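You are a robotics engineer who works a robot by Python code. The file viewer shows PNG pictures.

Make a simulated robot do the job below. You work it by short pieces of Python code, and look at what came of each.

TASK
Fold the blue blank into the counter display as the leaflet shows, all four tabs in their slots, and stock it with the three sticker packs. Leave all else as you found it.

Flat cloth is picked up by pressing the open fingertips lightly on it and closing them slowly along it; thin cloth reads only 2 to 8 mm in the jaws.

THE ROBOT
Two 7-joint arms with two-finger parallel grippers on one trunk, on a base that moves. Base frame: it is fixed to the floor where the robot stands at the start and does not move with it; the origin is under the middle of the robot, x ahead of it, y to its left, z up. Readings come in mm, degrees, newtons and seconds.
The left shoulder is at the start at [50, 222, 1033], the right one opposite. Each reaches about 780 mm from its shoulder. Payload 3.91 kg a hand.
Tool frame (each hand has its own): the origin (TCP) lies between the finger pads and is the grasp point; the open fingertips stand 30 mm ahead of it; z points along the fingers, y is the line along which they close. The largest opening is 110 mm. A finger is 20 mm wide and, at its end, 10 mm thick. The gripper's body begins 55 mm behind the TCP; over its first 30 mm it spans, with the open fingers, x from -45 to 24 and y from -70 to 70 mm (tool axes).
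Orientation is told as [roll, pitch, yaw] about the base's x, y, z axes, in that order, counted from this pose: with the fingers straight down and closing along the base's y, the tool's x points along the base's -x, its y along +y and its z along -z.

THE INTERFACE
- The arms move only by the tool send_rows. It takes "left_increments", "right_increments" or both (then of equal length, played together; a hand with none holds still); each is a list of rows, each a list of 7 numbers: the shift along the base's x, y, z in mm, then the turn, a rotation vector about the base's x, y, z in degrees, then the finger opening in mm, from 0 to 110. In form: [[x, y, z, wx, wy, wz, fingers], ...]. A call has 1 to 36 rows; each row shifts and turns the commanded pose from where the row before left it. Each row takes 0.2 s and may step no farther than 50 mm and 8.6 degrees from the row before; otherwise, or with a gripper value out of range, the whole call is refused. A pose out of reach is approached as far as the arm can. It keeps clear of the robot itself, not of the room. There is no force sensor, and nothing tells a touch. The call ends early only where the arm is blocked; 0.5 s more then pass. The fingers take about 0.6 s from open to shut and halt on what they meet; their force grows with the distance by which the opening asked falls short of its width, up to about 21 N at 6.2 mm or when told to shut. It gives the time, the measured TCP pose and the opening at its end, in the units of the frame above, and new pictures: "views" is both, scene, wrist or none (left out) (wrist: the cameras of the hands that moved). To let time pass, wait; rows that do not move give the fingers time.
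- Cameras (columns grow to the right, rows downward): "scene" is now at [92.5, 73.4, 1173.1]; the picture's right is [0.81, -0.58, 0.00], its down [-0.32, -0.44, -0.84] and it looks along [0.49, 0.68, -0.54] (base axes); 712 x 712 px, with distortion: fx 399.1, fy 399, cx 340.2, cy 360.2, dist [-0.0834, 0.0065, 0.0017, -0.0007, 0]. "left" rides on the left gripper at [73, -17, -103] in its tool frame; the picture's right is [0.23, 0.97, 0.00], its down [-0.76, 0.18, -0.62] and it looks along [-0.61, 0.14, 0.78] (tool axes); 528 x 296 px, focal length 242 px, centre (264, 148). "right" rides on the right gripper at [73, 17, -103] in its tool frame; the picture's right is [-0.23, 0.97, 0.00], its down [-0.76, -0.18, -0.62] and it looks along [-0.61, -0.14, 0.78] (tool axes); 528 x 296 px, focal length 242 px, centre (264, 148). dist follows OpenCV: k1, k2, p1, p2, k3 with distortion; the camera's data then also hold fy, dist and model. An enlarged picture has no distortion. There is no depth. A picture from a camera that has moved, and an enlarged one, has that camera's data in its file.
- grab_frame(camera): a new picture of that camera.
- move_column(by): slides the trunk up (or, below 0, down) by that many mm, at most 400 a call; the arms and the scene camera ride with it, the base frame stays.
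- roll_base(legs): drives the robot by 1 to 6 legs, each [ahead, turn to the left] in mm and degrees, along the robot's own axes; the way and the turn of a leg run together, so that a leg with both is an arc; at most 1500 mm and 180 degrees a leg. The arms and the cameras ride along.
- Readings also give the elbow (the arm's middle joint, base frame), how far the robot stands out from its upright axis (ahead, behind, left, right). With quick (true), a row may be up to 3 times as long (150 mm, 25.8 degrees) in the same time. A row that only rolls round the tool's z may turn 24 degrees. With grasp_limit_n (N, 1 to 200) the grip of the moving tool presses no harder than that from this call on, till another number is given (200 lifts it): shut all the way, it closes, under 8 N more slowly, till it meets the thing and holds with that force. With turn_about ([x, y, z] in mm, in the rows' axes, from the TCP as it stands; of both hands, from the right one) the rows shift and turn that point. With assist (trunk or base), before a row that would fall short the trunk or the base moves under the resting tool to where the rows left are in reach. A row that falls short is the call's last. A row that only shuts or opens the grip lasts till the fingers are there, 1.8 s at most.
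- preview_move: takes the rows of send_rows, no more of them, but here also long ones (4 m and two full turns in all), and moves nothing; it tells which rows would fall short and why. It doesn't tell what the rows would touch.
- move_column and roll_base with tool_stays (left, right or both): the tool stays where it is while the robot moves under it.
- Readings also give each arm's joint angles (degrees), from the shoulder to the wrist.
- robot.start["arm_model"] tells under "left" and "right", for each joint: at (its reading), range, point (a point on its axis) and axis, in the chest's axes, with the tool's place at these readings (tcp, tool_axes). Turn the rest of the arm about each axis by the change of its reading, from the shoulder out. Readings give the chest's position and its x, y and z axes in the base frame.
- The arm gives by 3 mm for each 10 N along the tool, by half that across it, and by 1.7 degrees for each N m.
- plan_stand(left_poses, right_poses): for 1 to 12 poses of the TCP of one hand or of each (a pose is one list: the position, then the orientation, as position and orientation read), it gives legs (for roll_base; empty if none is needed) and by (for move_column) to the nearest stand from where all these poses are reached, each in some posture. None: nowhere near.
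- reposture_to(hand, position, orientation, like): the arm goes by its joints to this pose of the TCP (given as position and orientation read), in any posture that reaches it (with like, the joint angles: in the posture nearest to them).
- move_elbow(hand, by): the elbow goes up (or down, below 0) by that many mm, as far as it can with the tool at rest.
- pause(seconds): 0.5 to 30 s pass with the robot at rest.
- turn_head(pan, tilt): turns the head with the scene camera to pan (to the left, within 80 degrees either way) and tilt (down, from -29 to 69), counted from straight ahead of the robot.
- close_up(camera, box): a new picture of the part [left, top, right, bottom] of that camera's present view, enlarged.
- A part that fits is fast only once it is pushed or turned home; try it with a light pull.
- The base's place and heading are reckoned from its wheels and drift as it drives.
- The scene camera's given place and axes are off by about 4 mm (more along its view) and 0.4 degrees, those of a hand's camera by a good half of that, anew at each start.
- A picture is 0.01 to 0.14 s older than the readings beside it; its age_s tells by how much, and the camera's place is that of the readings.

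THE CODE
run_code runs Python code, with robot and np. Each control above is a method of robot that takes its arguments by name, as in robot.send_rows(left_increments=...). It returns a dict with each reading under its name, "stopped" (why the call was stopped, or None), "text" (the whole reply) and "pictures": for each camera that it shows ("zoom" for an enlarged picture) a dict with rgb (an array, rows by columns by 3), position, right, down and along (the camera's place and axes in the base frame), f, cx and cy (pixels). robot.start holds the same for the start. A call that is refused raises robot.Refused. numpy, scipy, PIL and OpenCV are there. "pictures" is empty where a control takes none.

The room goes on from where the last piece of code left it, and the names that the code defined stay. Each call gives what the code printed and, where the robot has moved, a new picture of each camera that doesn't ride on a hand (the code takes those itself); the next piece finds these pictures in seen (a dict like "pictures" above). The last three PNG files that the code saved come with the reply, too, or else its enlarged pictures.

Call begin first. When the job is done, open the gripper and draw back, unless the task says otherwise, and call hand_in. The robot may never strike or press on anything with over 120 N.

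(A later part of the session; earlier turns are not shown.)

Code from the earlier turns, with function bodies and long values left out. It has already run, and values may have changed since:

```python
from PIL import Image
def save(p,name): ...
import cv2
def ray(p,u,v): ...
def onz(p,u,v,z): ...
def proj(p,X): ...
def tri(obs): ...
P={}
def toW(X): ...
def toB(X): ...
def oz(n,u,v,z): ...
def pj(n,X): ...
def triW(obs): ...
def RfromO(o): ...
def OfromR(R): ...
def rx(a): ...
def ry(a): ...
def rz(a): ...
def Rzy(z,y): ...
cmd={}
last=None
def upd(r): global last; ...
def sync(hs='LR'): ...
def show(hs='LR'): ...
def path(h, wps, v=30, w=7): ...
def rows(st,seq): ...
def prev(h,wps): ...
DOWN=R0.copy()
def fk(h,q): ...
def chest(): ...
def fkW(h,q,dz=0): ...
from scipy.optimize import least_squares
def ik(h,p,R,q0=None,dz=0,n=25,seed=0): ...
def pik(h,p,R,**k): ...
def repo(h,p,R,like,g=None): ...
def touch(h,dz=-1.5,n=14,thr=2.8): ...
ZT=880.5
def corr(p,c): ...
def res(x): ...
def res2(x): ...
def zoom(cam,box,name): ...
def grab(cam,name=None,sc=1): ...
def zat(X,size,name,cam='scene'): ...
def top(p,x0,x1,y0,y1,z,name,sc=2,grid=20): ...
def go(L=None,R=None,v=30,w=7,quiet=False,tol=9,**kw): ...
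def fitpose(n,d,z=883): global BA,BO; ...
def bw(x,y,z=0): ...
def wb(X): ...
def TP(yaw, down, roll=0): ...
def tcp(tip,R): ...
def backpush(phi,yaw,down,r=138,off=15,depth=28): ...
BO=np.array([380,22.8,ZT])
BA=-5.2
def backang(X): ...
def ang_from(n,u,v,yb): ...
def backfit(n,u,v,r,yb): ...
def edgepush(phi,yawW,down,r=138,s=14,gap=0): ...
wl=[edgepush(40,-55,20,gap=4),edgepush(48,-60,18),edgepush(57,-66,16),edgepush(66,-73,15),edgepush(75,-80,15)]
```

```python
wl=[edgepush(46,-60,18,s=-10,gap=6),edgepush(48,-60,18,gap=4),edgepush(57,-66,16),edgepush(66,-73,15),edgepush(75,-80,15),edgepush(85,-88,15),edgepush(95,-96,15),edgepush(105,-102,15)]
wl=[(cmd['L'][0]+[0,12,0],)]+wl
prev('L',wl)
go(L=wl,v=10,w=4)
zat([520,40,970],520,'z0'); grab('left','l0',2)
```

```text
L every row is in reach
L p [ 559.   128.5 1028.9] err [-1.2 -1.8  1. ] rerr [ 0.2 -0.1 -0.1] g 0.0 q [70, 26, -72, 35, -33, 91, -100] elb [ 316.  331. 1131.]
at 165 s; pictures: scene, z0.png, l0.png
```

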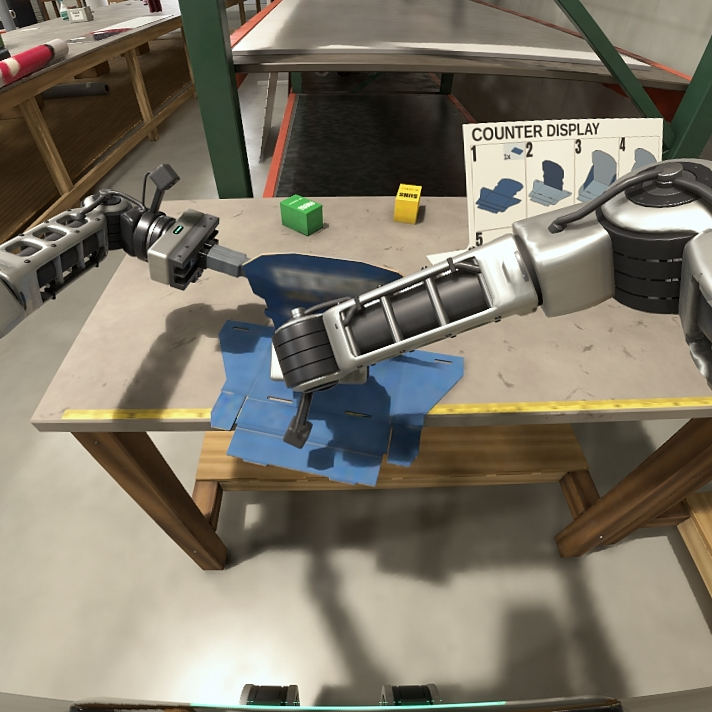

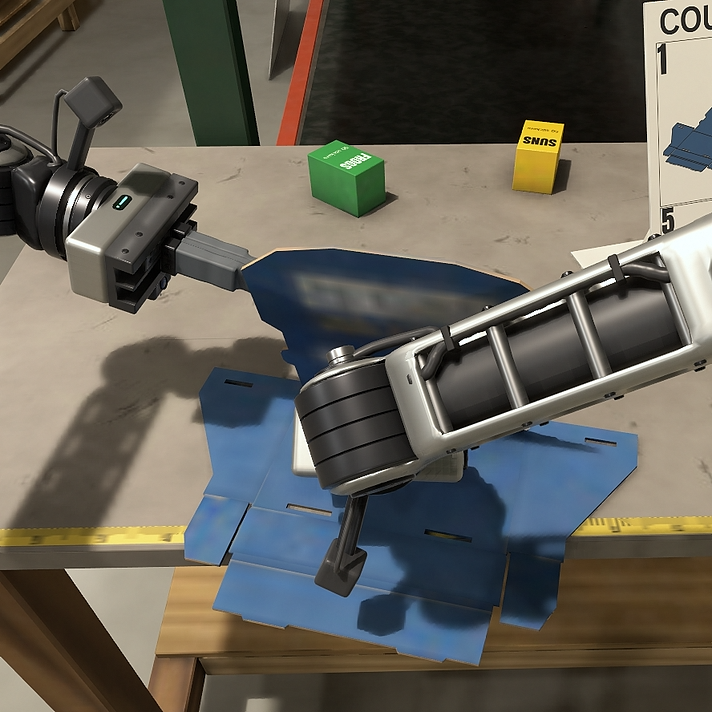

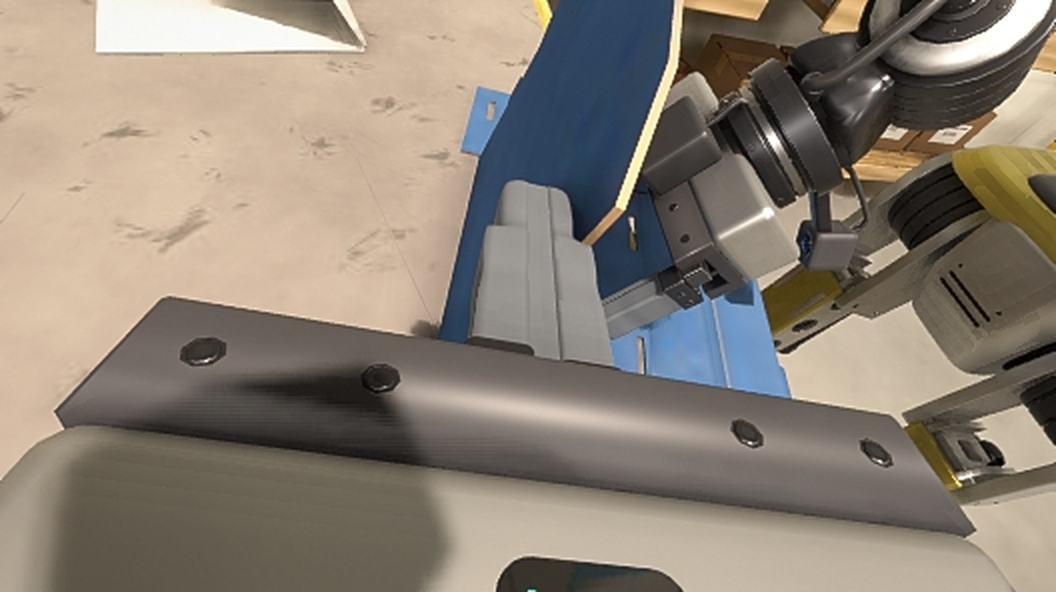

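```python
print(backfit('z0',241,267,170,113))
go(L=[edgepush(111,-103,15),edgepush(117,-103,15)],v=6,w=4)
zat([520,40,970],520,'z0'); grab('left','l0',2)
go(L=[edgepush(108,-103,15,s=12),edgepush(98,-98,15,s=11),edgepush(88,-92,15,s=10),edgepush(80,-86,15,s=8),edgepush(80,-86,15,s=-15,gap=5)],v=10,w=4)
upd(robot.pause(seconds=1))
zat([520,40,970],520,'z1')
```

```text
(np.float64(104.8), np.float64(0.1))
L p [ 532.6  134.2 1020.2] err [-1.4 -1.9  2.4] rerr [ 0.1 -0.4  0.1] g 0.0 q [68, 33, -75, 49, -30, 86, -99] elb [ 297.  369. 1123.]
L p [ 616.7  151.8 1020.8] err [-0.8 -1.   1.5] rerr [ 0.2 -0.2 -0.3] g 0.0 q [72, 22, -72, 22, -31, 84, -100] elb [ 326.  314. 1133.]
at 171 s; pictures: scene, z0.png, l0.png, z1.png
```

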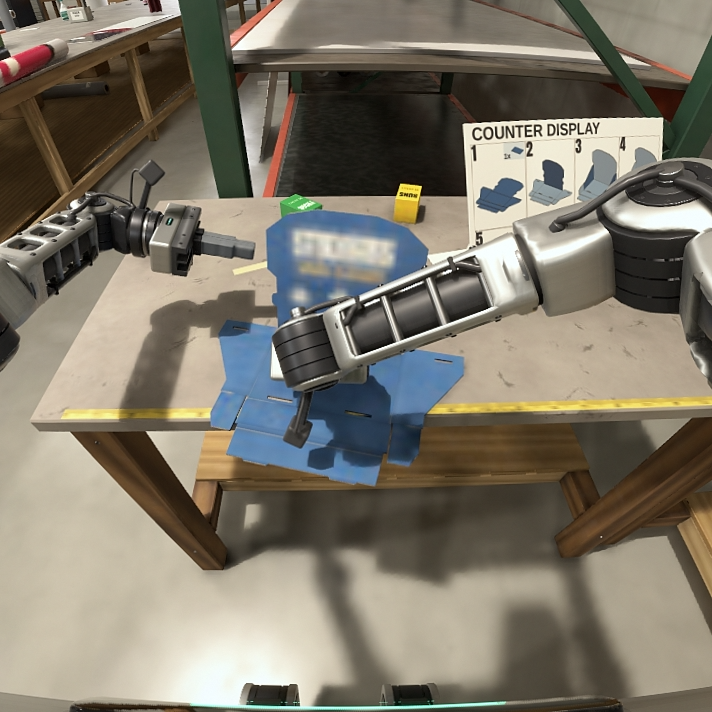

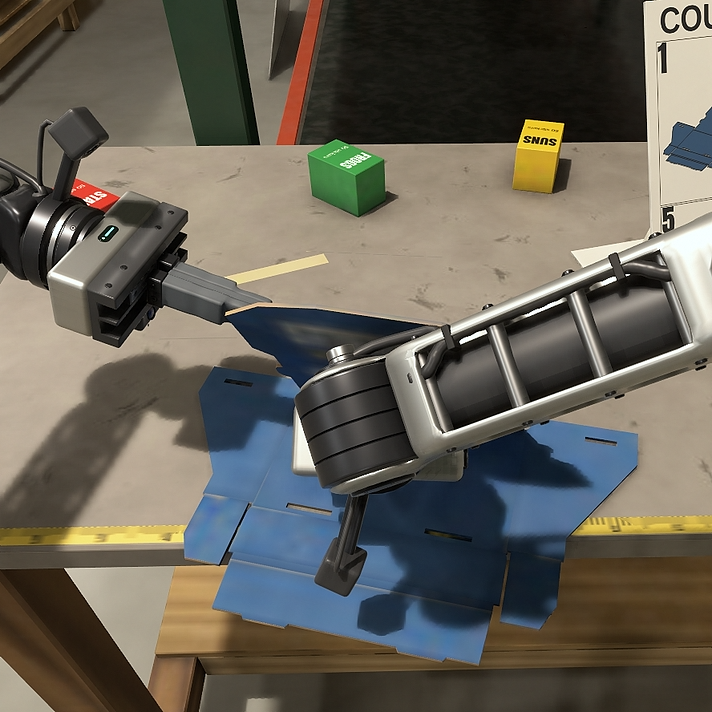

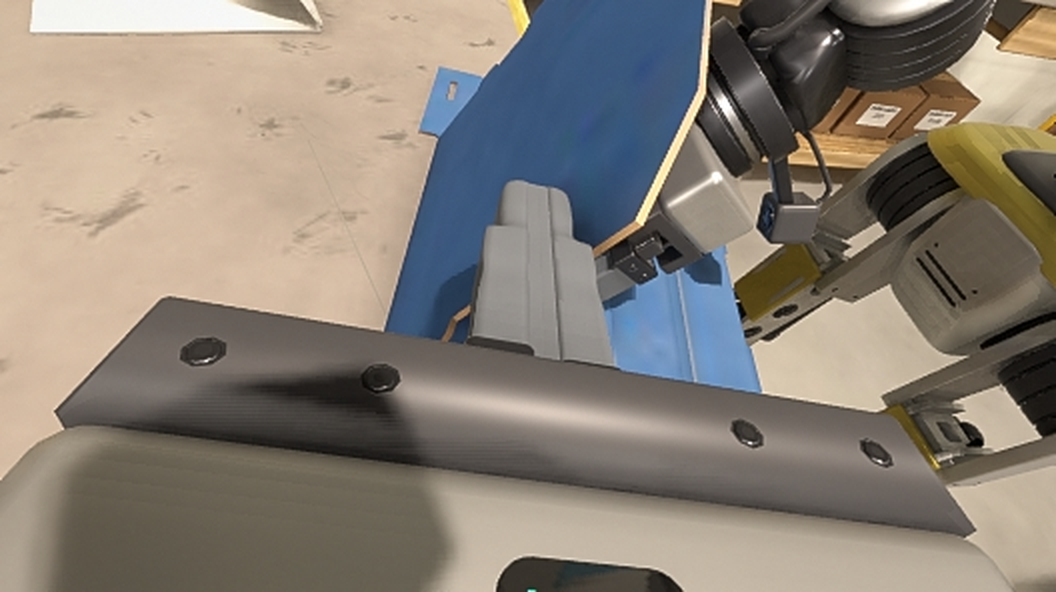

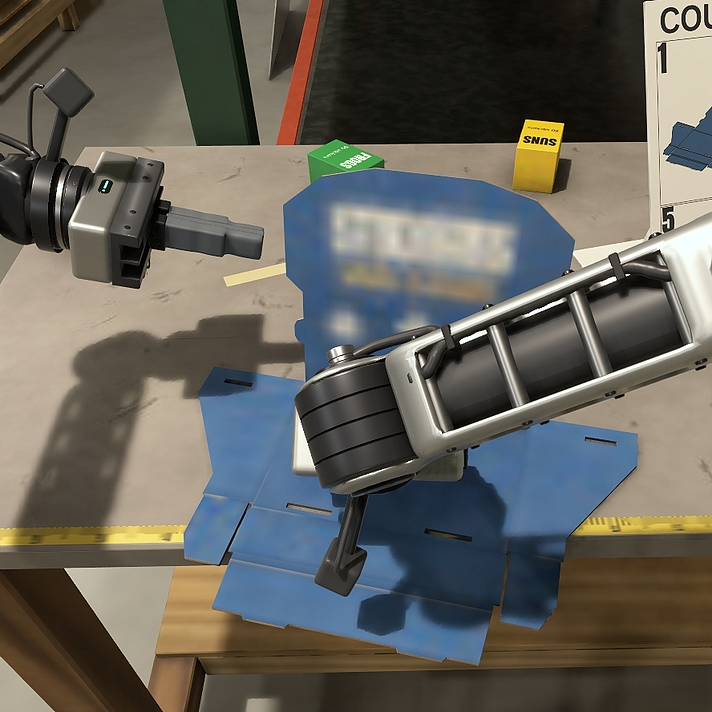

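```python
print(backfit('z0',225,314,170,113),backfit('z1',284,205,170,113))
go(L=[edgepush(73,-79,15,s=-10,gap=5),edgepush(73,-79,15,gap=4),edgepush(85,-88,15),edgepush(95,-96,15),edgepush(105,-102,15)],v=10,w=4)
robot.pause(seconds=15)
go(L=[edgepush(98,-98,15,s=11),edgepush(88,-92,15,s=10),edgepush(80,-86,15,s=8),edgepush(80,-86,15,s=-15,gap=5)],v=10,w=4)
upd(robot.pause(seconds=1))
zat([520,40,970],520,'z1')
```

```text
(np.float64(118.0), np.float64(0.7)) (np.float64(75.3), np.float64(2.2))
L p [ 560.5  129.2 1030.2] err [ 0.4 -1.   2.3] rerr [ 0.  -0.4 -0.2] g 0.0 q [70, 26, -72, 35, -33, 91, -100] elb [ 317.  334. 1127.]
L p [ 617.6  152.1 1020.5] err [ 0.1 -0.6  1.2] rerr [ 0.  -0.3  0.1] g 0.0 q [71, 22, -70, 22, -32, 84, -100] elb [ 325.  313. 1132.]
at 192 s; pictures: scene, z1.png
```

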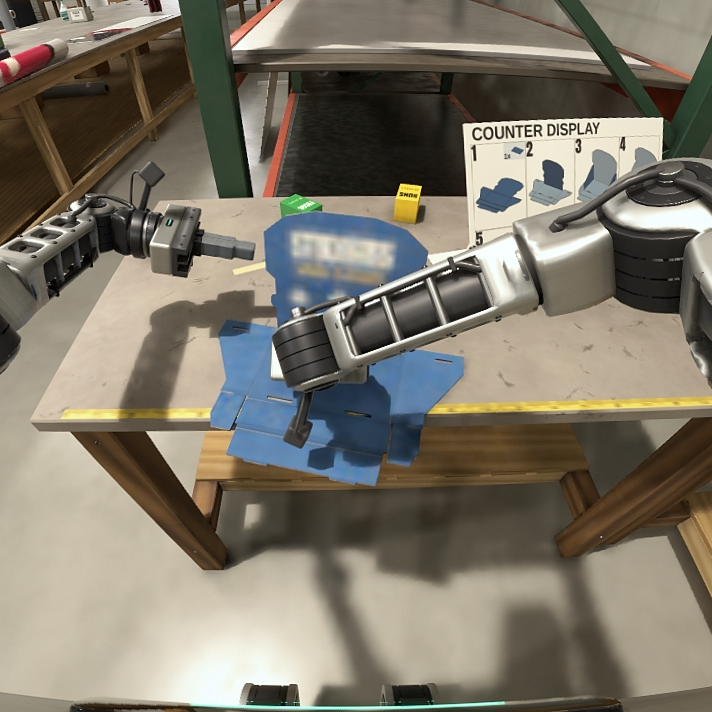

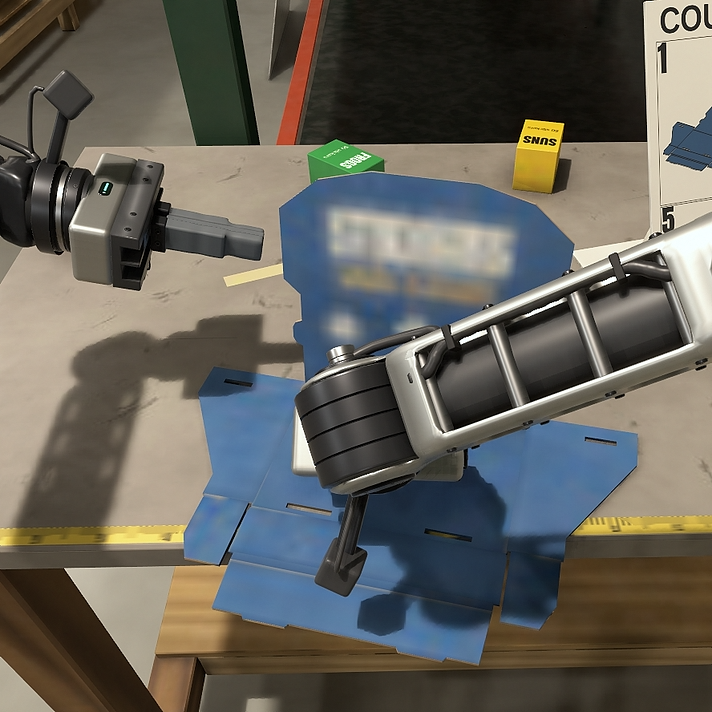

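```python
go(L=[(cmd['L'][0]+[-30,70,20],),([480,280,1050],TP(-70,28))])
go(R=[(cmd['R'][0]+[0,0,15],)],v=5)
go(R=[(cmd['R'][0]+[-50,-20,60],),([400,-200,1130],rz(45)@DOWN,40)])
upd(robot.pause(seconds=0.5))
zat([520,20,950],480,'z1')
```

```text
L p [ 479.6  280.  1051.1] err [-0.4  0.   1.1] rerr [-0.1 -0.2  0.1] g 0.0 q [64, 75, -73, 92, -36, 54, -78] elb [ 144.  504. 1179.]
R p [477.4  22.3 921.2] err [-4.5  0.5 -0.6] rerr [-0.1 -0.1 -0.1] g 89.7 q [90, 5, -118, 95, 49, -69, 109] elb [ 349. -230. 1210.]
R p [ 398.2 -197.9 1129.3] err [-1.8  2.1 -0.7] rerr [0.3 0.  0.2] g 40.4 q [119, 49, -106, 111, 110, -90, 14] elb [ 233. -436. 1314.]
at 199 s; pictures: scene, z1.png
```

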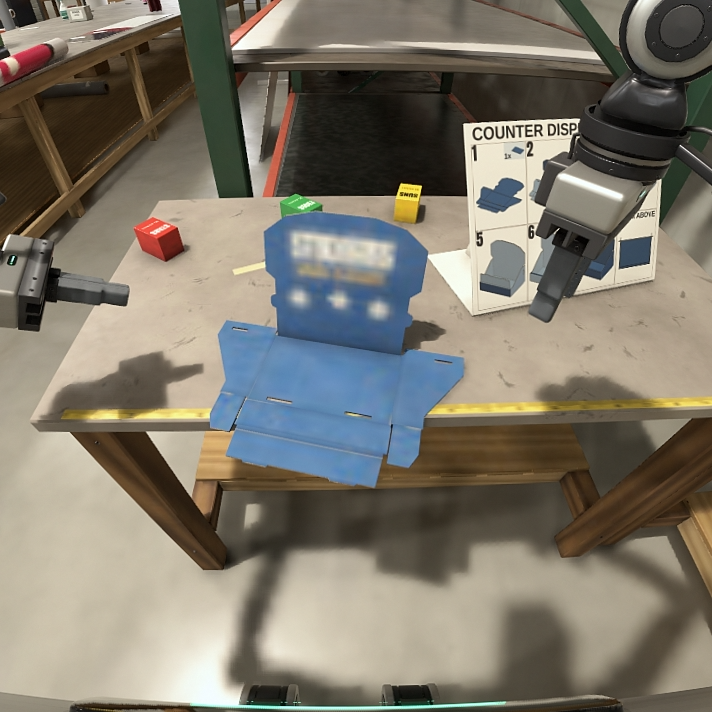

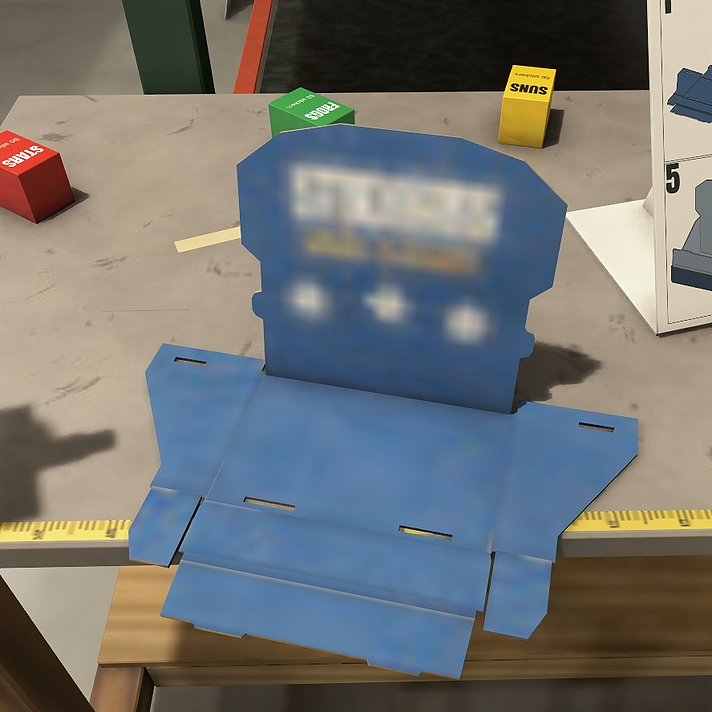

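```python
A=dict(b=78,sL=0,sR=0,eL=0,eR=0,f=0,t=0,i=0)
HZ=1.15
def pan(name,u,v,A=A,n=0):
    # point of a panel in blank frame; u = distance from its hinge, v = along the hinge (y, or x for sides, height for ears), n = towards printed face
    c=lambda a:np.cos(np.radians(a)); s=lambda a:np.sin(np.radians(a))
    if name=='fl': return np.array([u,v,HZ+n])
    if name=='b': a=A['b']; return np.array([130.3+u*c(a)-n*s(a),v,HZ+u*s(a)+n*c(a)])
    if name in('sL','sR'):
        g=1 if name=='sL' else -1; a=A[name]; return np.array([v,g*(101+u*c(a)-n*s(a)),HZ+u*s(a)+n*c(a)])
    if name in('eL','eR'):
        a=A[name]; return pan('s'+name[1],v,3-u*c(a)+n*s(a),A,u*s(a)+n*c(a))
    x,z=0,HZ; a=0
    for k,Lk in (('f',43),('t',7.3),('i',0)):
        a+=A[k]
        if k==name: return np.array([x-u*c(a)+n*s(a),v,z+u*s(a)+n*c(a)])
        x-=Lk*c(a); z+=Lk*s(a)
hb=[(0,99),(52,99),(55,105),(59,107.5),(69,107.5),(73,105),(76,99),(100,99),(110,113),(170,113),(194,80),(203.5,40)]
hs=[(0,3),(42,3),(42,23),(94,110),(94,145.5),(3.5,145.5),(3.5,130),(0,130)]
slot=[(50,127.7),(77,127.7),(77,132.7),(50,132.7)]
he=[(0,3.5),(0,40),(39,40),(58,31),(58,3.5)]
hi=[(0,98),(39,95),(39,74),(42,71),(42,41),(39,38)]
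OUT=[('b',hb+[(u,-v) for u,v in hb[::-1]]),('sL',hs),('sR',hs),('sL',slot),('sR',slot),('eL',he),('eR',he),('f',[(0,102),(43,102),(43,-102),(0,-102)]),('i',hi+[(u,-v) for u,v in hi[::-1]]),
 ('fl',[(4.8,37.5),(9.8,37.5),(9.8,74),(4.8,74)]),('fl',[(4.8,-37.5),(9.8,-37.5),(9.8,-74),(4.8,-74)])]
def over(n,name=None,sc=1):
    p=P[n]; im=np.ascontiguousarray(p['rgb']).copy()
    if sc!=1: im=cv2.resize(im,None,fx=sc,fy=sc,interpolation=cv2.INTER_CUBIC)
    for k,poly in OUT:
        X=np.array([bw(*pan(k,u,v,A,HZ)) for u,v in poly])
        if ((toB(X)-p['position'])@p['along']).min()<10: continue
        uv=pj(p,X)*sc
        cv2.polylines(im,[np.round(uv*16).astype(np.int32)],True,(255,40,40),1,cv2.LINE_AA,4)
    Image.fromarray(im).save((name or n+'o')+'.png')
def fit(obs,free=(),pose=True):
    # obs: (picture, panel, u, v, px, py[, n])
    global BO,BA
    def f(x):
        A2=dict(A); A2.update(zip(free,x[3:])); r=[]
        o=np.r_[x[:2],ZT] if pose else BO; a=x[2] if pose else BA
        for ob_ in obs:
            n,k,u,v,px,py=ob_[:6]; X=o+rz(a)@pan(k,u,v,A2,ob_[6] if len(ob_)>6 else HZ); p=P[n]
            r+=list((pj(p,X)[0]-[px,py])*np.linalg.norm(toB(X)-p['position'])/p['f'])
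        return np.r_[r,1e-3*(x[:3]-np.r_[BO[:2],BA])]
    o=least_squares(f,np.r_[BO[:2],BA,[A[k] for k in free]])
    if pose: BO=np.r_[o.x[:2],ZT];BA=float(o.x[2])
    A.update(zip(free,[round(float(a),1) for a in o.x[3:]])); print('BO',BO,'BA',round(BA,2),A,'res',o.fun[:-3])
fit([('z1','fl',7.3,55.7,269,504),('z1','fl',7.3,-55.7,426,533),('z1','sL',94,145.5,163,344),('z1','sR',94,145.5,637,419),('z1','b',170,113,237,165),('z1','b',170,-113,567,206)],['b'])
over('z1')
```

```text
BO [427.2  31.  880.5] BA -13.04 {'b': 77.8, 'sL': 0, 'sR': 0, 'eL': 0, 'eR': 0, 'f': 0, 't': 0, 'i': 0} res [ 0.3  0.  -0.5  0.   0.8  0.4  0.4  0.3 -1.1 -0.3  0.2 -0.9]
at 199 s; pictures: z1o.png
```

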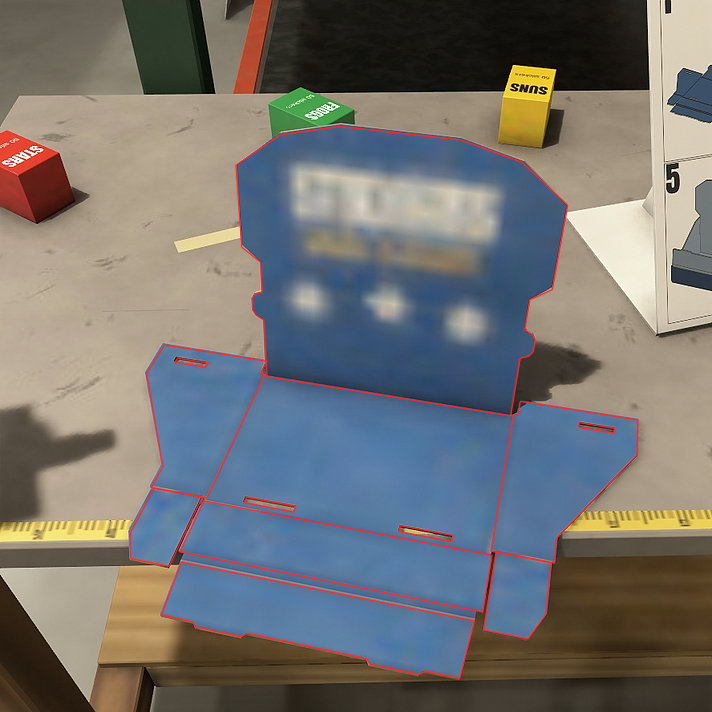

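```python
def backgrip(h,phi,r=190,yb=-20,lean=22,up=0):
    # lean>0: wrist towards own side; camera on own side
    g=1 if h=='L' else -1; f=np.radians(phi)
    u=rz(BA)@np.array([np.cos(f),0,np.sin(f)]); yv=rz(BA)@np.array([0,g*1.,0]); l=np.radians(lean)
    z=-(u*np.cos(l)+yv*np.sin(l)); x=yv*np.cos(l)-u*np.sin(l)
    Rr=np.stack([x,np.cross(z,x),z],1)
    return (bw(130.3,yb,HZ)+r*u-up*z,Rr)
wr=[backgrip('R',77.8,up=60)+(40,),backgrip('R',77.8,up=0)]
for w_ in wr: pik('R',*w_[:2],q0=last['right_joint angles'])
prev('R',wr)
go(R=wr[:1])
go(R=wr[1:],v=12)
zat([560,0,1040],300,'z1'); grab('right','r',2)
```

```text
R margin 19 [95, 3, -77, 27, 105, -96, -48] elb [ 346. -221. 1245.]
R margin 25 [89, 4, -77, 33, 103, -90, -45] elb [ 347. -224. 1214.]
R every row is in reach
R p [ 594.5  -49.3 1121.3] err [-0.7  2.2 -0.4] rerr [0.1 0.1 0.2] g 40.4 q [98, 4, -92, 28, 120, -92, -49] elb [ 348. -227. 1260.]
R p [ 585.5  -25.2 1067.3] err [-3.3  1.7 -0.1] rerr [ 0.1 -0.1 -0. ] g 40.4 q [93, 5, -92, 36, 118, -85, -46] elb [ 346. -233. 1234.]
at 203 s; pictures: scene, z1.png, r.png
```

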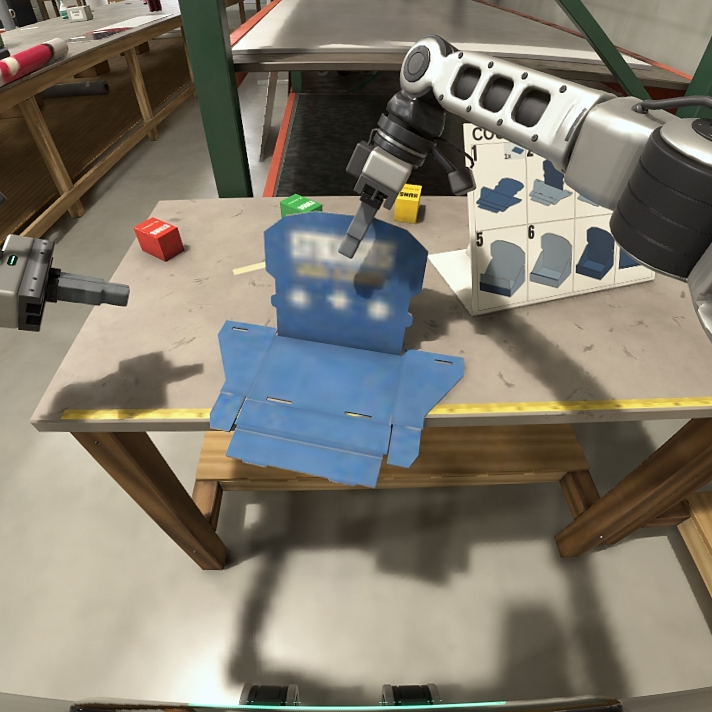

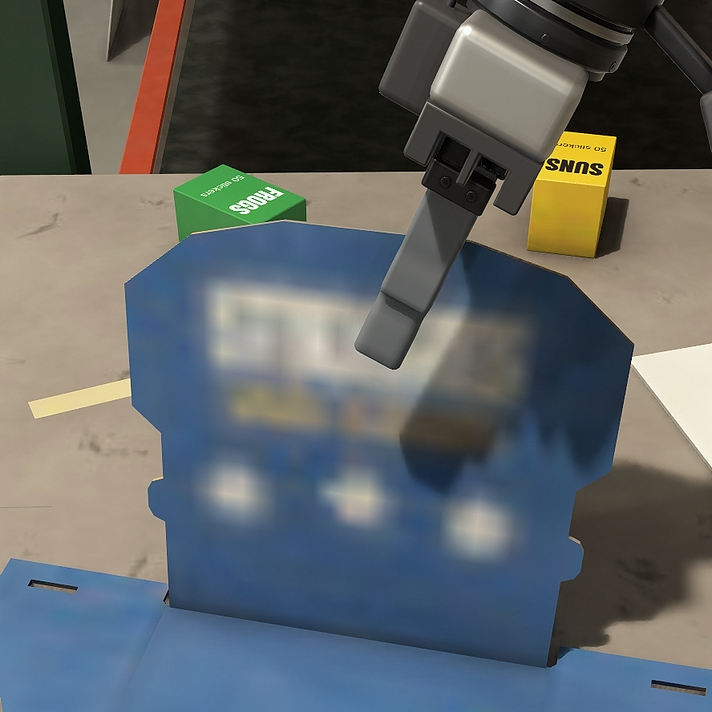

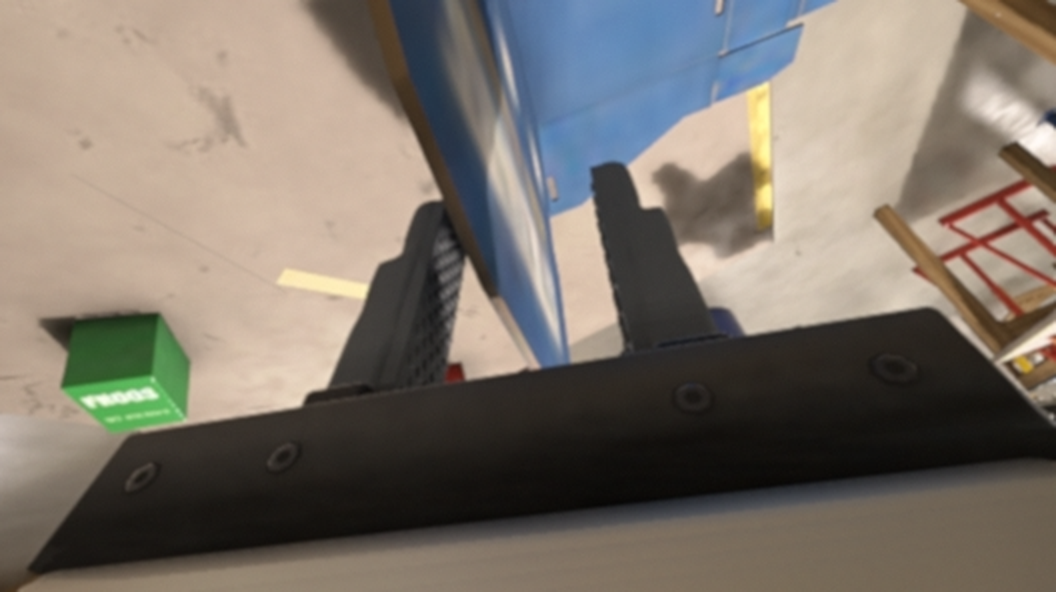

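```python
cmd['R'][0]=cmd['R'][0]+[-2.3,1.7,-0.4]; cmd['L'][0]=cmd['L'][0]+[-0.5,-0.9,1.4]
go(R=[backgrip('R',77.8)+(16,)],v=3)
go(R=[(None,None,0)]); go(R=[(None,None,0)])
go(R=[backgrip('R',84),backgrip('R',90)],v=6,w=2)
BO0,BA0=BO.copy(),BA
BO=np.array([424,15,ZT]);BA=0
p_,R_=backgrip('R',90)
go(R=[(p_+[0,0,2],R_)],v=6,w=2)
go(R=[(p_+[0,0,-0.5],R_)],v=2)
upd(robot.pause(seconds=0.5))
zat([520,15,950],480,'z1')
```

```text
R p [ 589.7  -27.5 1068. ] err [ 0.9 -0.5  0.6] rerr [ 0.1 -0.1 -0. ] g 16.3 q [93, 4, -92, 33, 118, -85, -47] elb [ 347. -226. 1232.]
R p [ 589.8  -27.4 1068. ] err [ 1.  -0.4  0.6] rerr [ 0.1 -0.1  0. ] g 2.4 q [93, 4, -92, 33, 118, -85, -47] elb [ 347. -226. 1232.]
R p [ 589.8  -27.4 1068. ] err [ 1.  -0.4  0.6] rerr [ 0.1 -0.1  0. ] g 2.4 q [93, 4, -92, 33, 118, -85, -47] elb [ 348. -224. 1232.]
R p [ 550.6  -18.5 1072.3] err [ 0.9 -0.6  0.6] rerr [ 0.1 -0.3 -0.2] g 2.4 q [98, 18, -98, 70, 109, -68, -29] elb [ 335. -298. 1258.]
R p [ 555.5   -6.  1073. ] err [ 1.2 -1.  -0.7] rerr [ 0.2 -0.3 -0.1] g 2.4 q [96, 13, -94, 61, 112, -74, -46] elb [ 342. -273. 1247.]
R p [ 555.5   -5.9 1072.9] err [ 1.2 -0.9  1.8] rerr [ 0.3 -0.1 -0.2] g 2.4 q [96, 13, -94, 60, 112, -74, -46] elb [ 343. -271. 1247.]
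at 210 s; pictures: scene, z1.png
```

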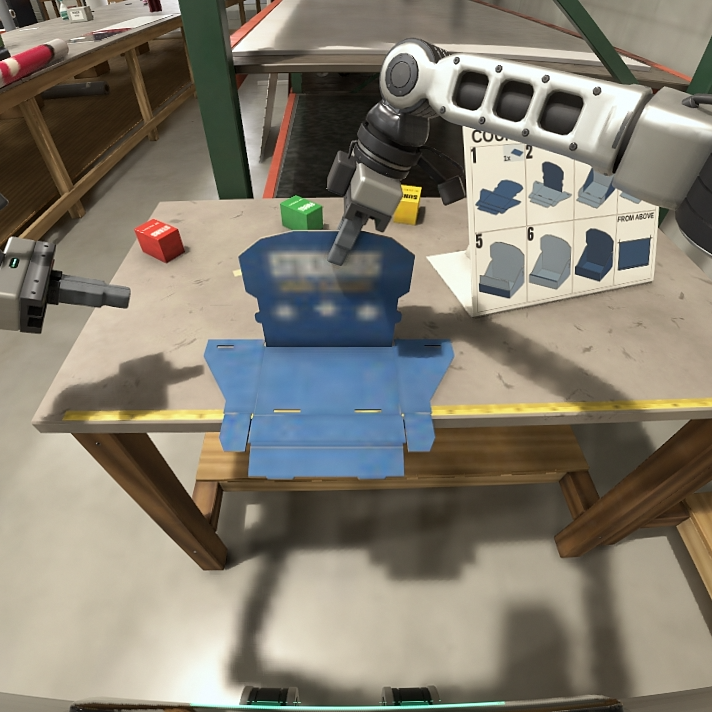

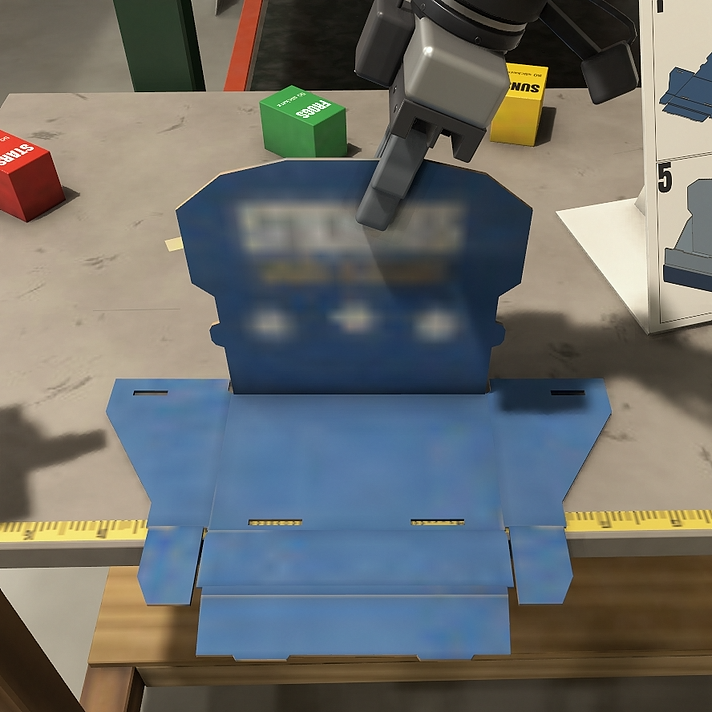

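```python
fit([('z1','fl',7.3,55.7,275,522),('z1','fl',7.3,-55.7,437,522),('z1','sL',94,145.5,116,379),('z1','sR',94,145.5,603,379),('z1','b',170,113,176,210),('z1','b',170,-113,532,209)],['b'])
HOLD=[cmd['R'][0].copy(),cmd['R'][1].copy()]
RsL=TP(-82,25)
wl=[(tcp(bw(100,230,60),RsL),RsL,0),(tcp(bw(100,215,16),RsL),RsL)]
prev('L',wl); go(L=wl,v=20)
go(R=[(HOLD[0]+[0,0,50],)],v=8)
zat([520,100,930],420,'z1'); grab('left','l',2)
```

```text
BO [424.3  16.6 880.5] BA -0.37 {'b': 90.1, 'sL': 0, 'sR': 0, 'eL': 0, 'eR': 0, 'f': 0, 't': 0, 'i': 0} res [ 0.1 -0.   0.  -0.1  1.   0.5 -0.4  0.1 -0.8 -0.4  0.2  0.1]
L every row is in reach
L p [522.7 257.3 909.4] err [ 0.8 -0.5  0.2] rerr [ 0.1 -0.1  0.3] g 0.0 q [56, 49, -74, 55, -32, 69, -104] elb [ 226.  433. 1097.]
R p [ 555.9   -4.1 1120.3] err [ 1.6  0.9 -0.9] rerr [ 0.2 -0.  -0. ] g 2.4 q [100, 12, -91, 57, 113, -80, -45] elb [ 339. -267. 1263.]
at 214 s; pictures: scene, z1.png, l.png
```

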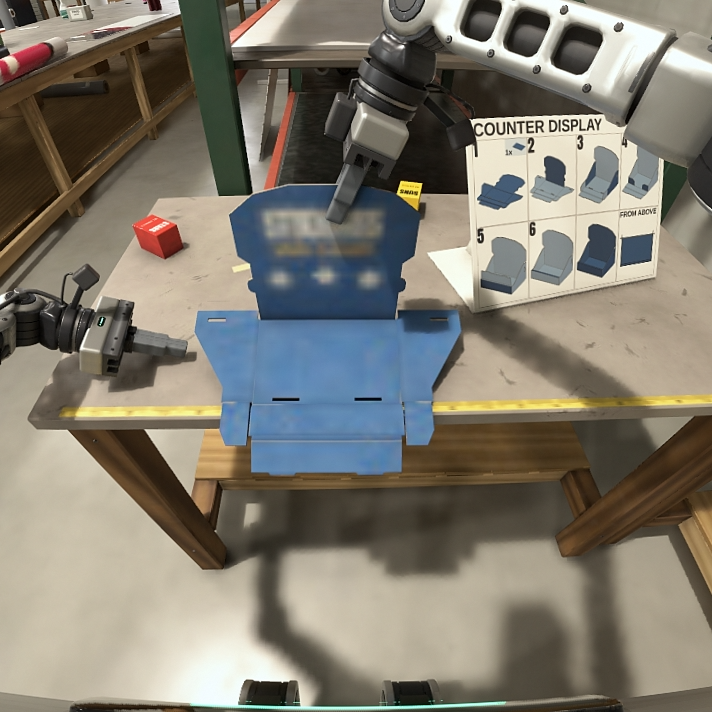

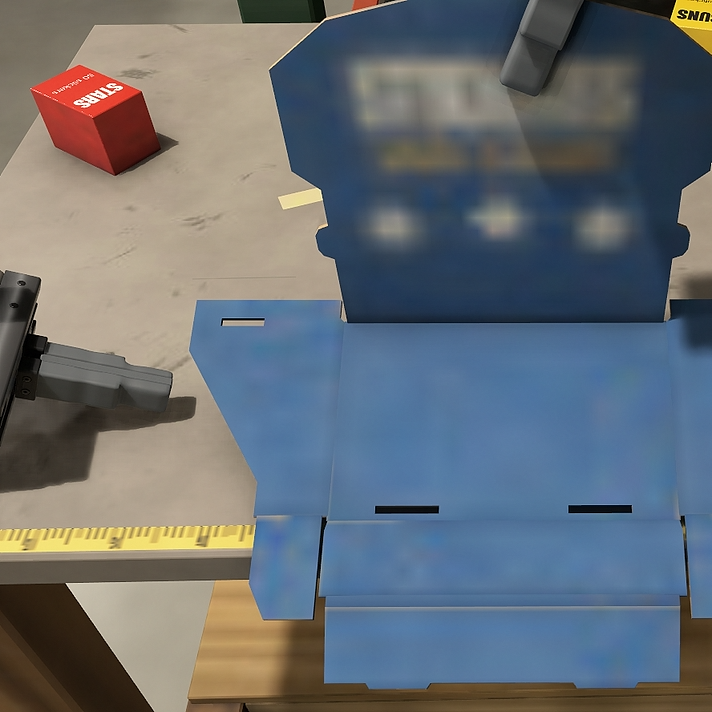

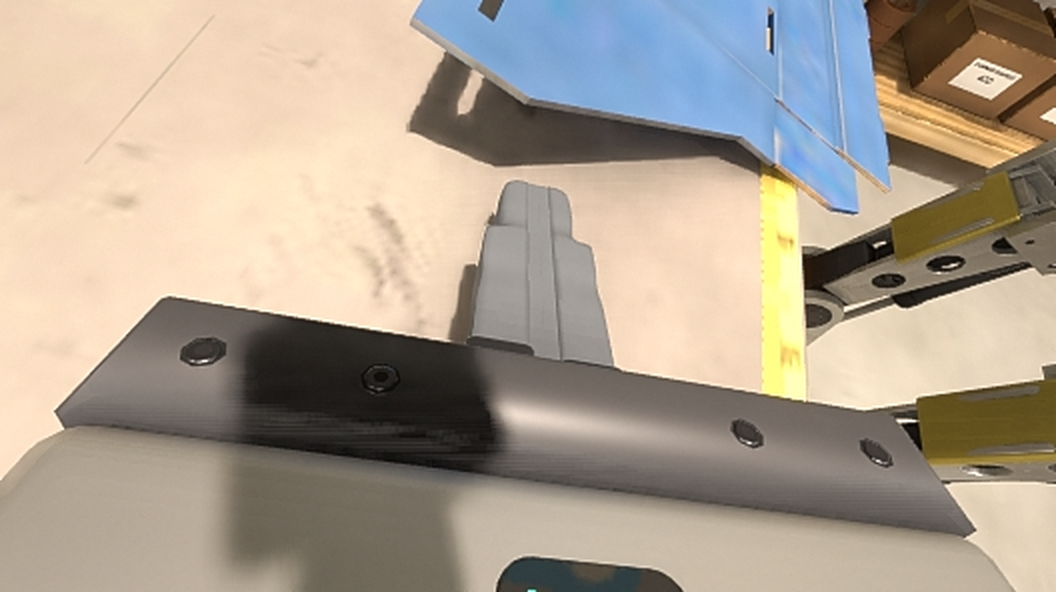

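```python
X,e=triW([('z1',190,351),('l',531/2,100/2)]);print(wb(X),e)
assert wb(X)[2]>38
go(L=[(tcp(bw(104,167,15),RsL),RsL)],v=8)
grab('left','l0',2)
go(R=[(HOLD[0],)],v=5)
zat([520,100,930],420,'z1'); grab('left','l',2)
```

```text
[111.3 196.   43.9] [0.3, 0.3]
L p [526.1 210.4 907.7] err [ 0.5  0.6 -0.5] rerr [ 0.1 -0.   0.3] g 0.0 q [55, 47, -74, 61, -34, 62, -100] elb [ 236.  427. 1092.]
R p [ 555.4   -6.  1073.2] err [ 1.1 -1.   2. ] rerr [ 0.9  0.1 -0.3] g 2.4 q [96, 14, -93, 60, 112, -75, -46] elb [ 346. -273. 1241.]
at 218 s; pictures: scene, l0.png, z1.png, l.png
```

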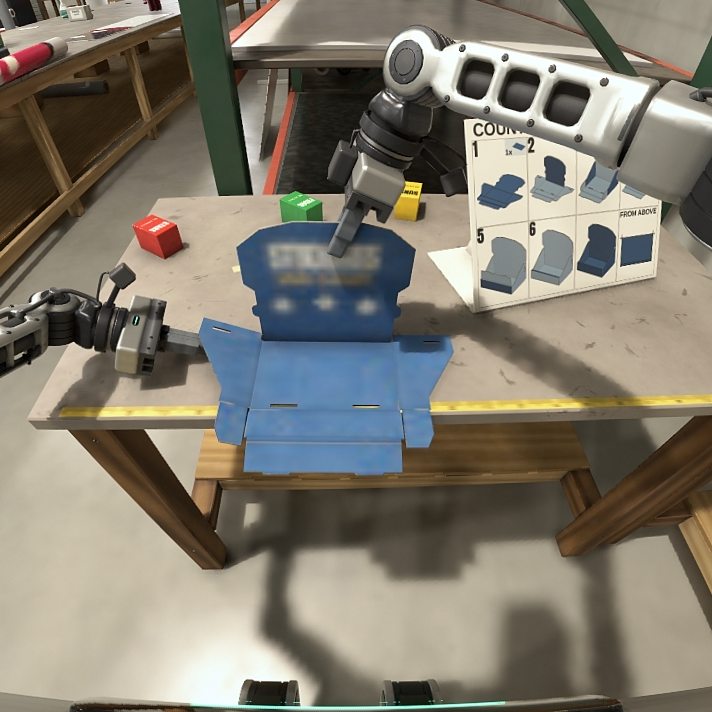

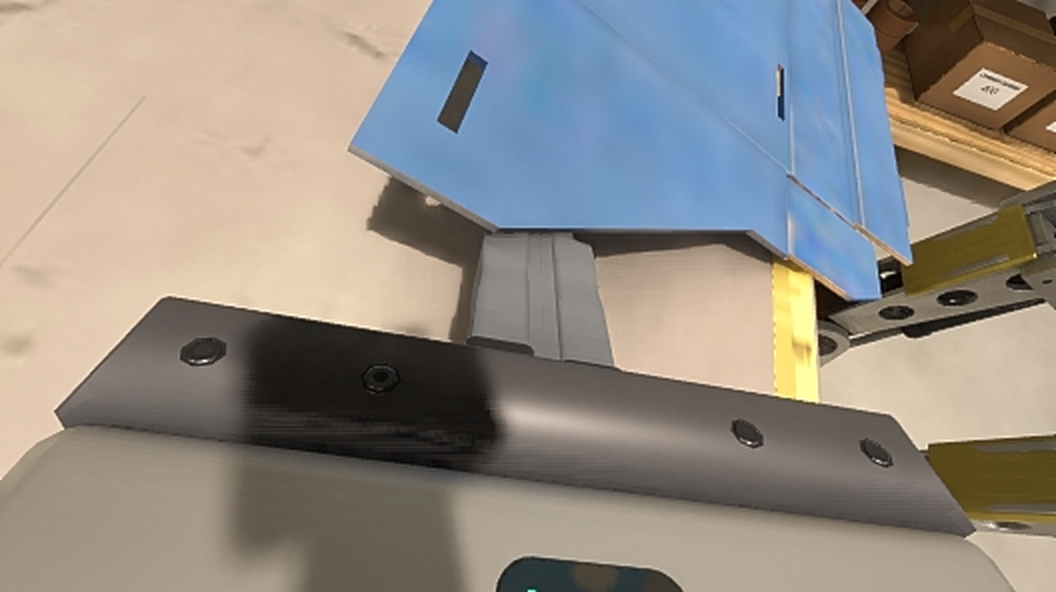

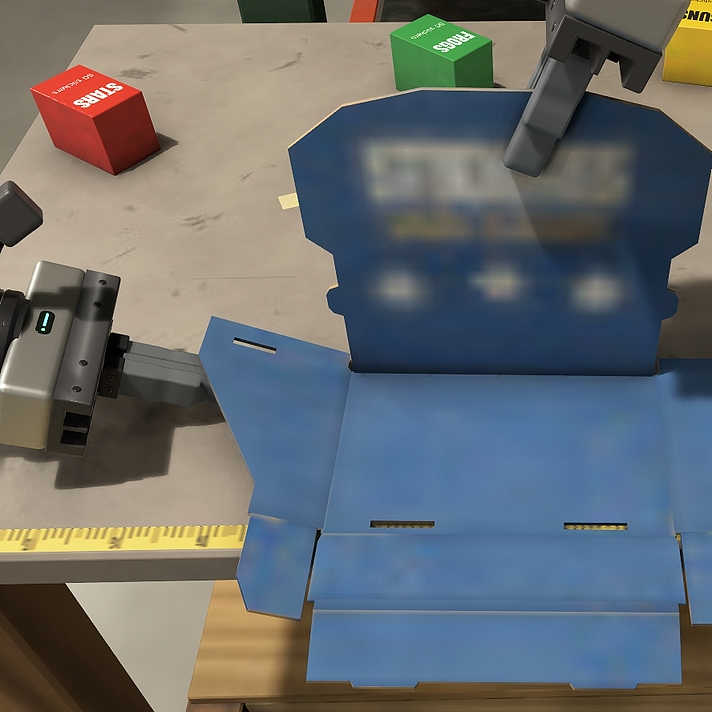

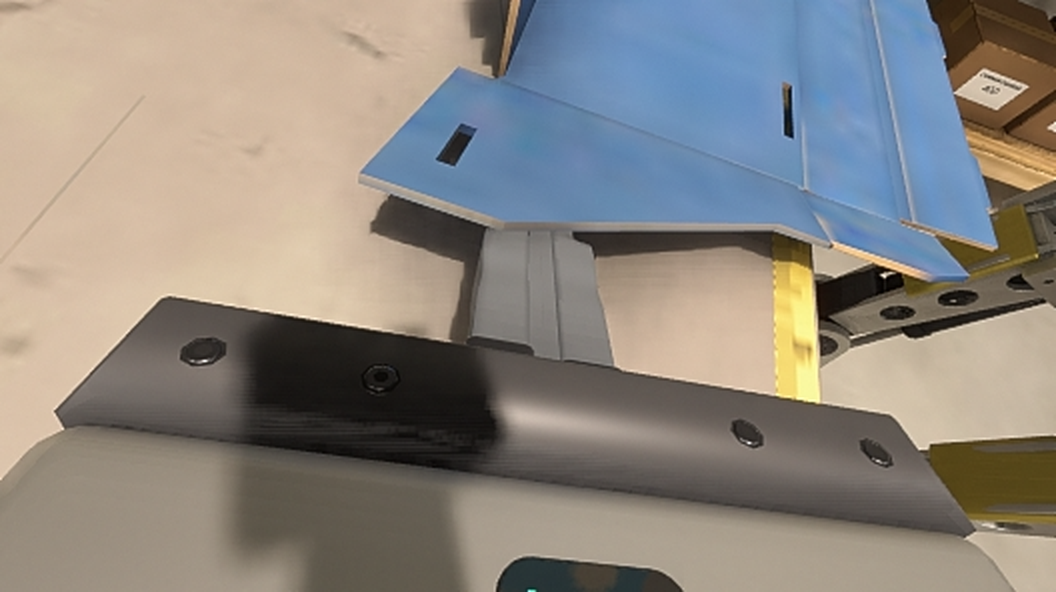

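```python
def sidepush(h,th,u=63,xb=103,Rr=None,gap=0):
    g=1 if h=='L' else -1
    Rr=TP(BA-g*82,25) if Rr is None else Rr
    A2=dict(A);A2['s'+h]=th
    C=bw(*pan('s'+h,u,xb,A2,-HZ-gap)); n=bw(*pan('s'+h,u,xb,A2,1-HZ-gap))-C
    sx=np.clip((n@Rr[:,0])/0.08,-1,1); sy=np.clip((n@Rr[:,1])/0.08,-1,1)
    tip=C-8.5*sx*Rr[:,0]-7*sy*Rr[:,1]
    return (tcp(tip,Rr),Rr)
go(R=[(HOLD[0]+[0,0,-1.5],)],v=2)
print(cmd['L'][0],sidepush('L',25,u=66)[0])
go(L=[sidepush('L',t,u=u) for t,u in [(28,67),(36,66),(44,65),(52,64),(60,63),(68,63),(77,63)]],v=5)
upd(robot.pause(seconds=0.5)); show()
zat([520,60,950],340,'z1'); grab('left','l',2)
```

```text
R p [ 555.1   -5.7 1073. ] err [ 0.8 -0.7  3.3] rerr [ 1.  -0.1 -0.1] g 2.4 q [96, 14, -93, 60, 112, -75, -46] elb [ 342. -273. 1242.]
[525.6 209.8 908.2] [529.4 208.4 913.5]
L p [530.9 163.1 949.1] err [ 0.  -0.5  1.3] rerr [ 0.1 -0.1 -0. ] g 0.0 q [60, 46, -76, 69, -37, 56, -92] elb [ 250.  425. 1109.]
L p [531.1 163.1 949.1] err [ 0.2 -0.5  1.3] rerr [ 0.1 -0.1  0. ] g 0.0 q [60, 46, -76, 69, -37, 56, -92] elb [ 250.  425. 1109.]
R p [ 555.8   -6.  1072.5] err [ 1.5 -1.   2.8] rerr [ 0.2 -0.2 -0.3] g 2.4 q [96, 13, -94, 60, 112, -75, -46] elb [ 343. -270. 1241.]
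at 222 s; pictures: scene, z1.png, l.png
```

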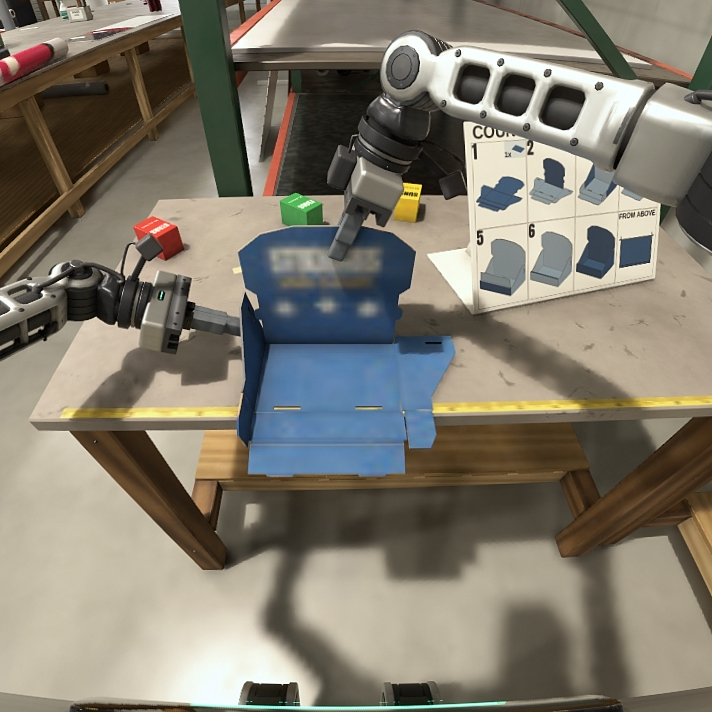

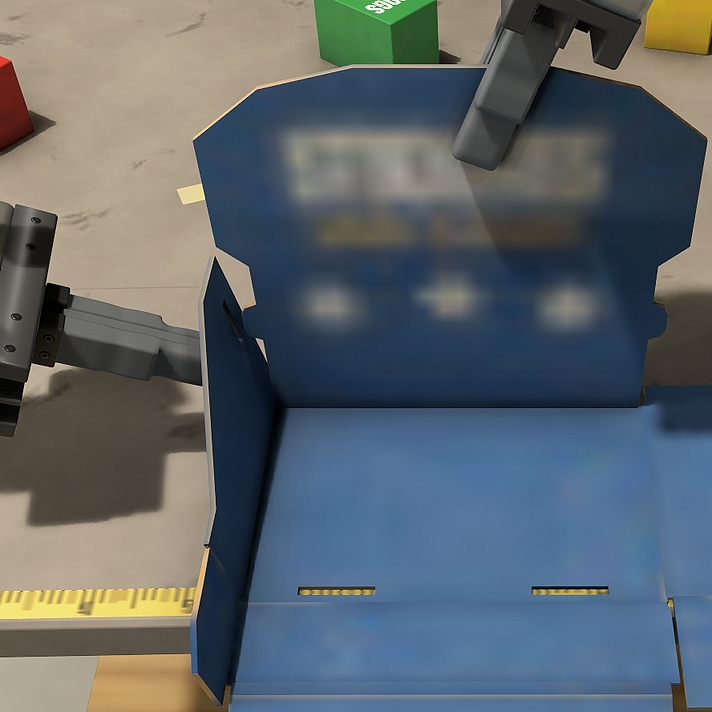

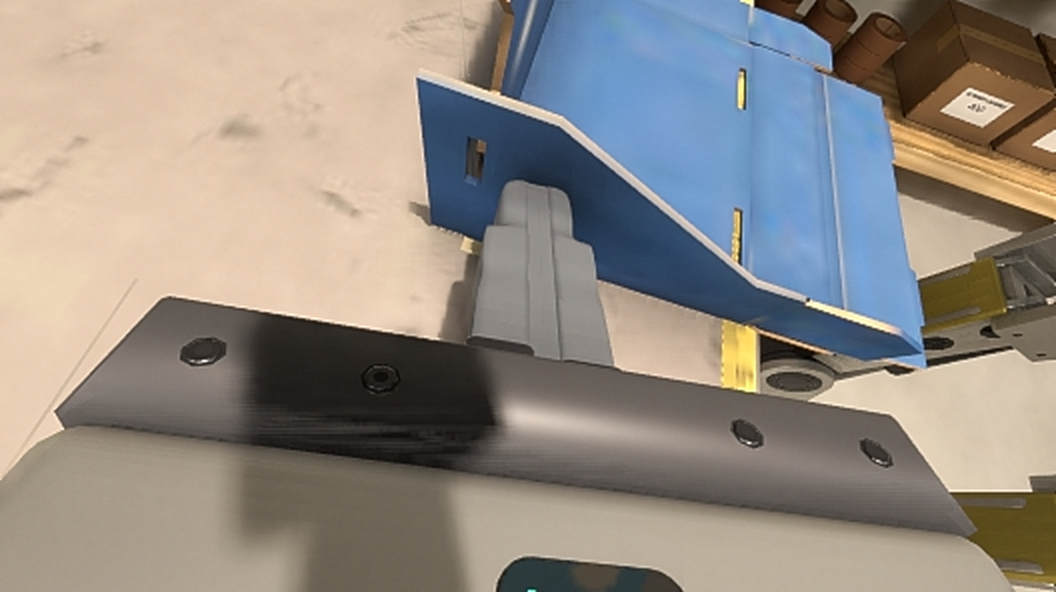

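```python
fit([('z1','fl',7.3,55.7,336,591),('z1','fl',7.3,-55.7,570,591),('z1','b',170,113,193,141),('z1','b',170,-113,707,140),('z1','sL',94,145.5,215,256),('z1','sL',42,3,209,546)],['b','sL'])
go(L=[sidepush('L',82)],v=2)
zat(bw(130,107,64),70,'z1'); zoom('left',[190,40,290,116],'l')
```

```text
BO [424.8  15.9 880.5] BA -0.46 {'b': 90.4, 'sL': 77.9, 'sR': 0, 'eL': 0, 'eR': 0, 'f': 0, 't': 0, 'i': 0} res [ 0.2 -0.3 -0.2 -0.2 -0.4 -0.3  0.4  0.1  0.2  0.4 -0.2  0.2]
L p [531.9 157.5 949.4] err [0.3 0.1 0.5] rerr [ 0.2 -0.1  0. ] g 0.0 q [60, 46, -76, 70, -37, 56, -91] elb [ 246.  419. 1110.]
at 224 s; pictures: scene, z1.png, l.png
```

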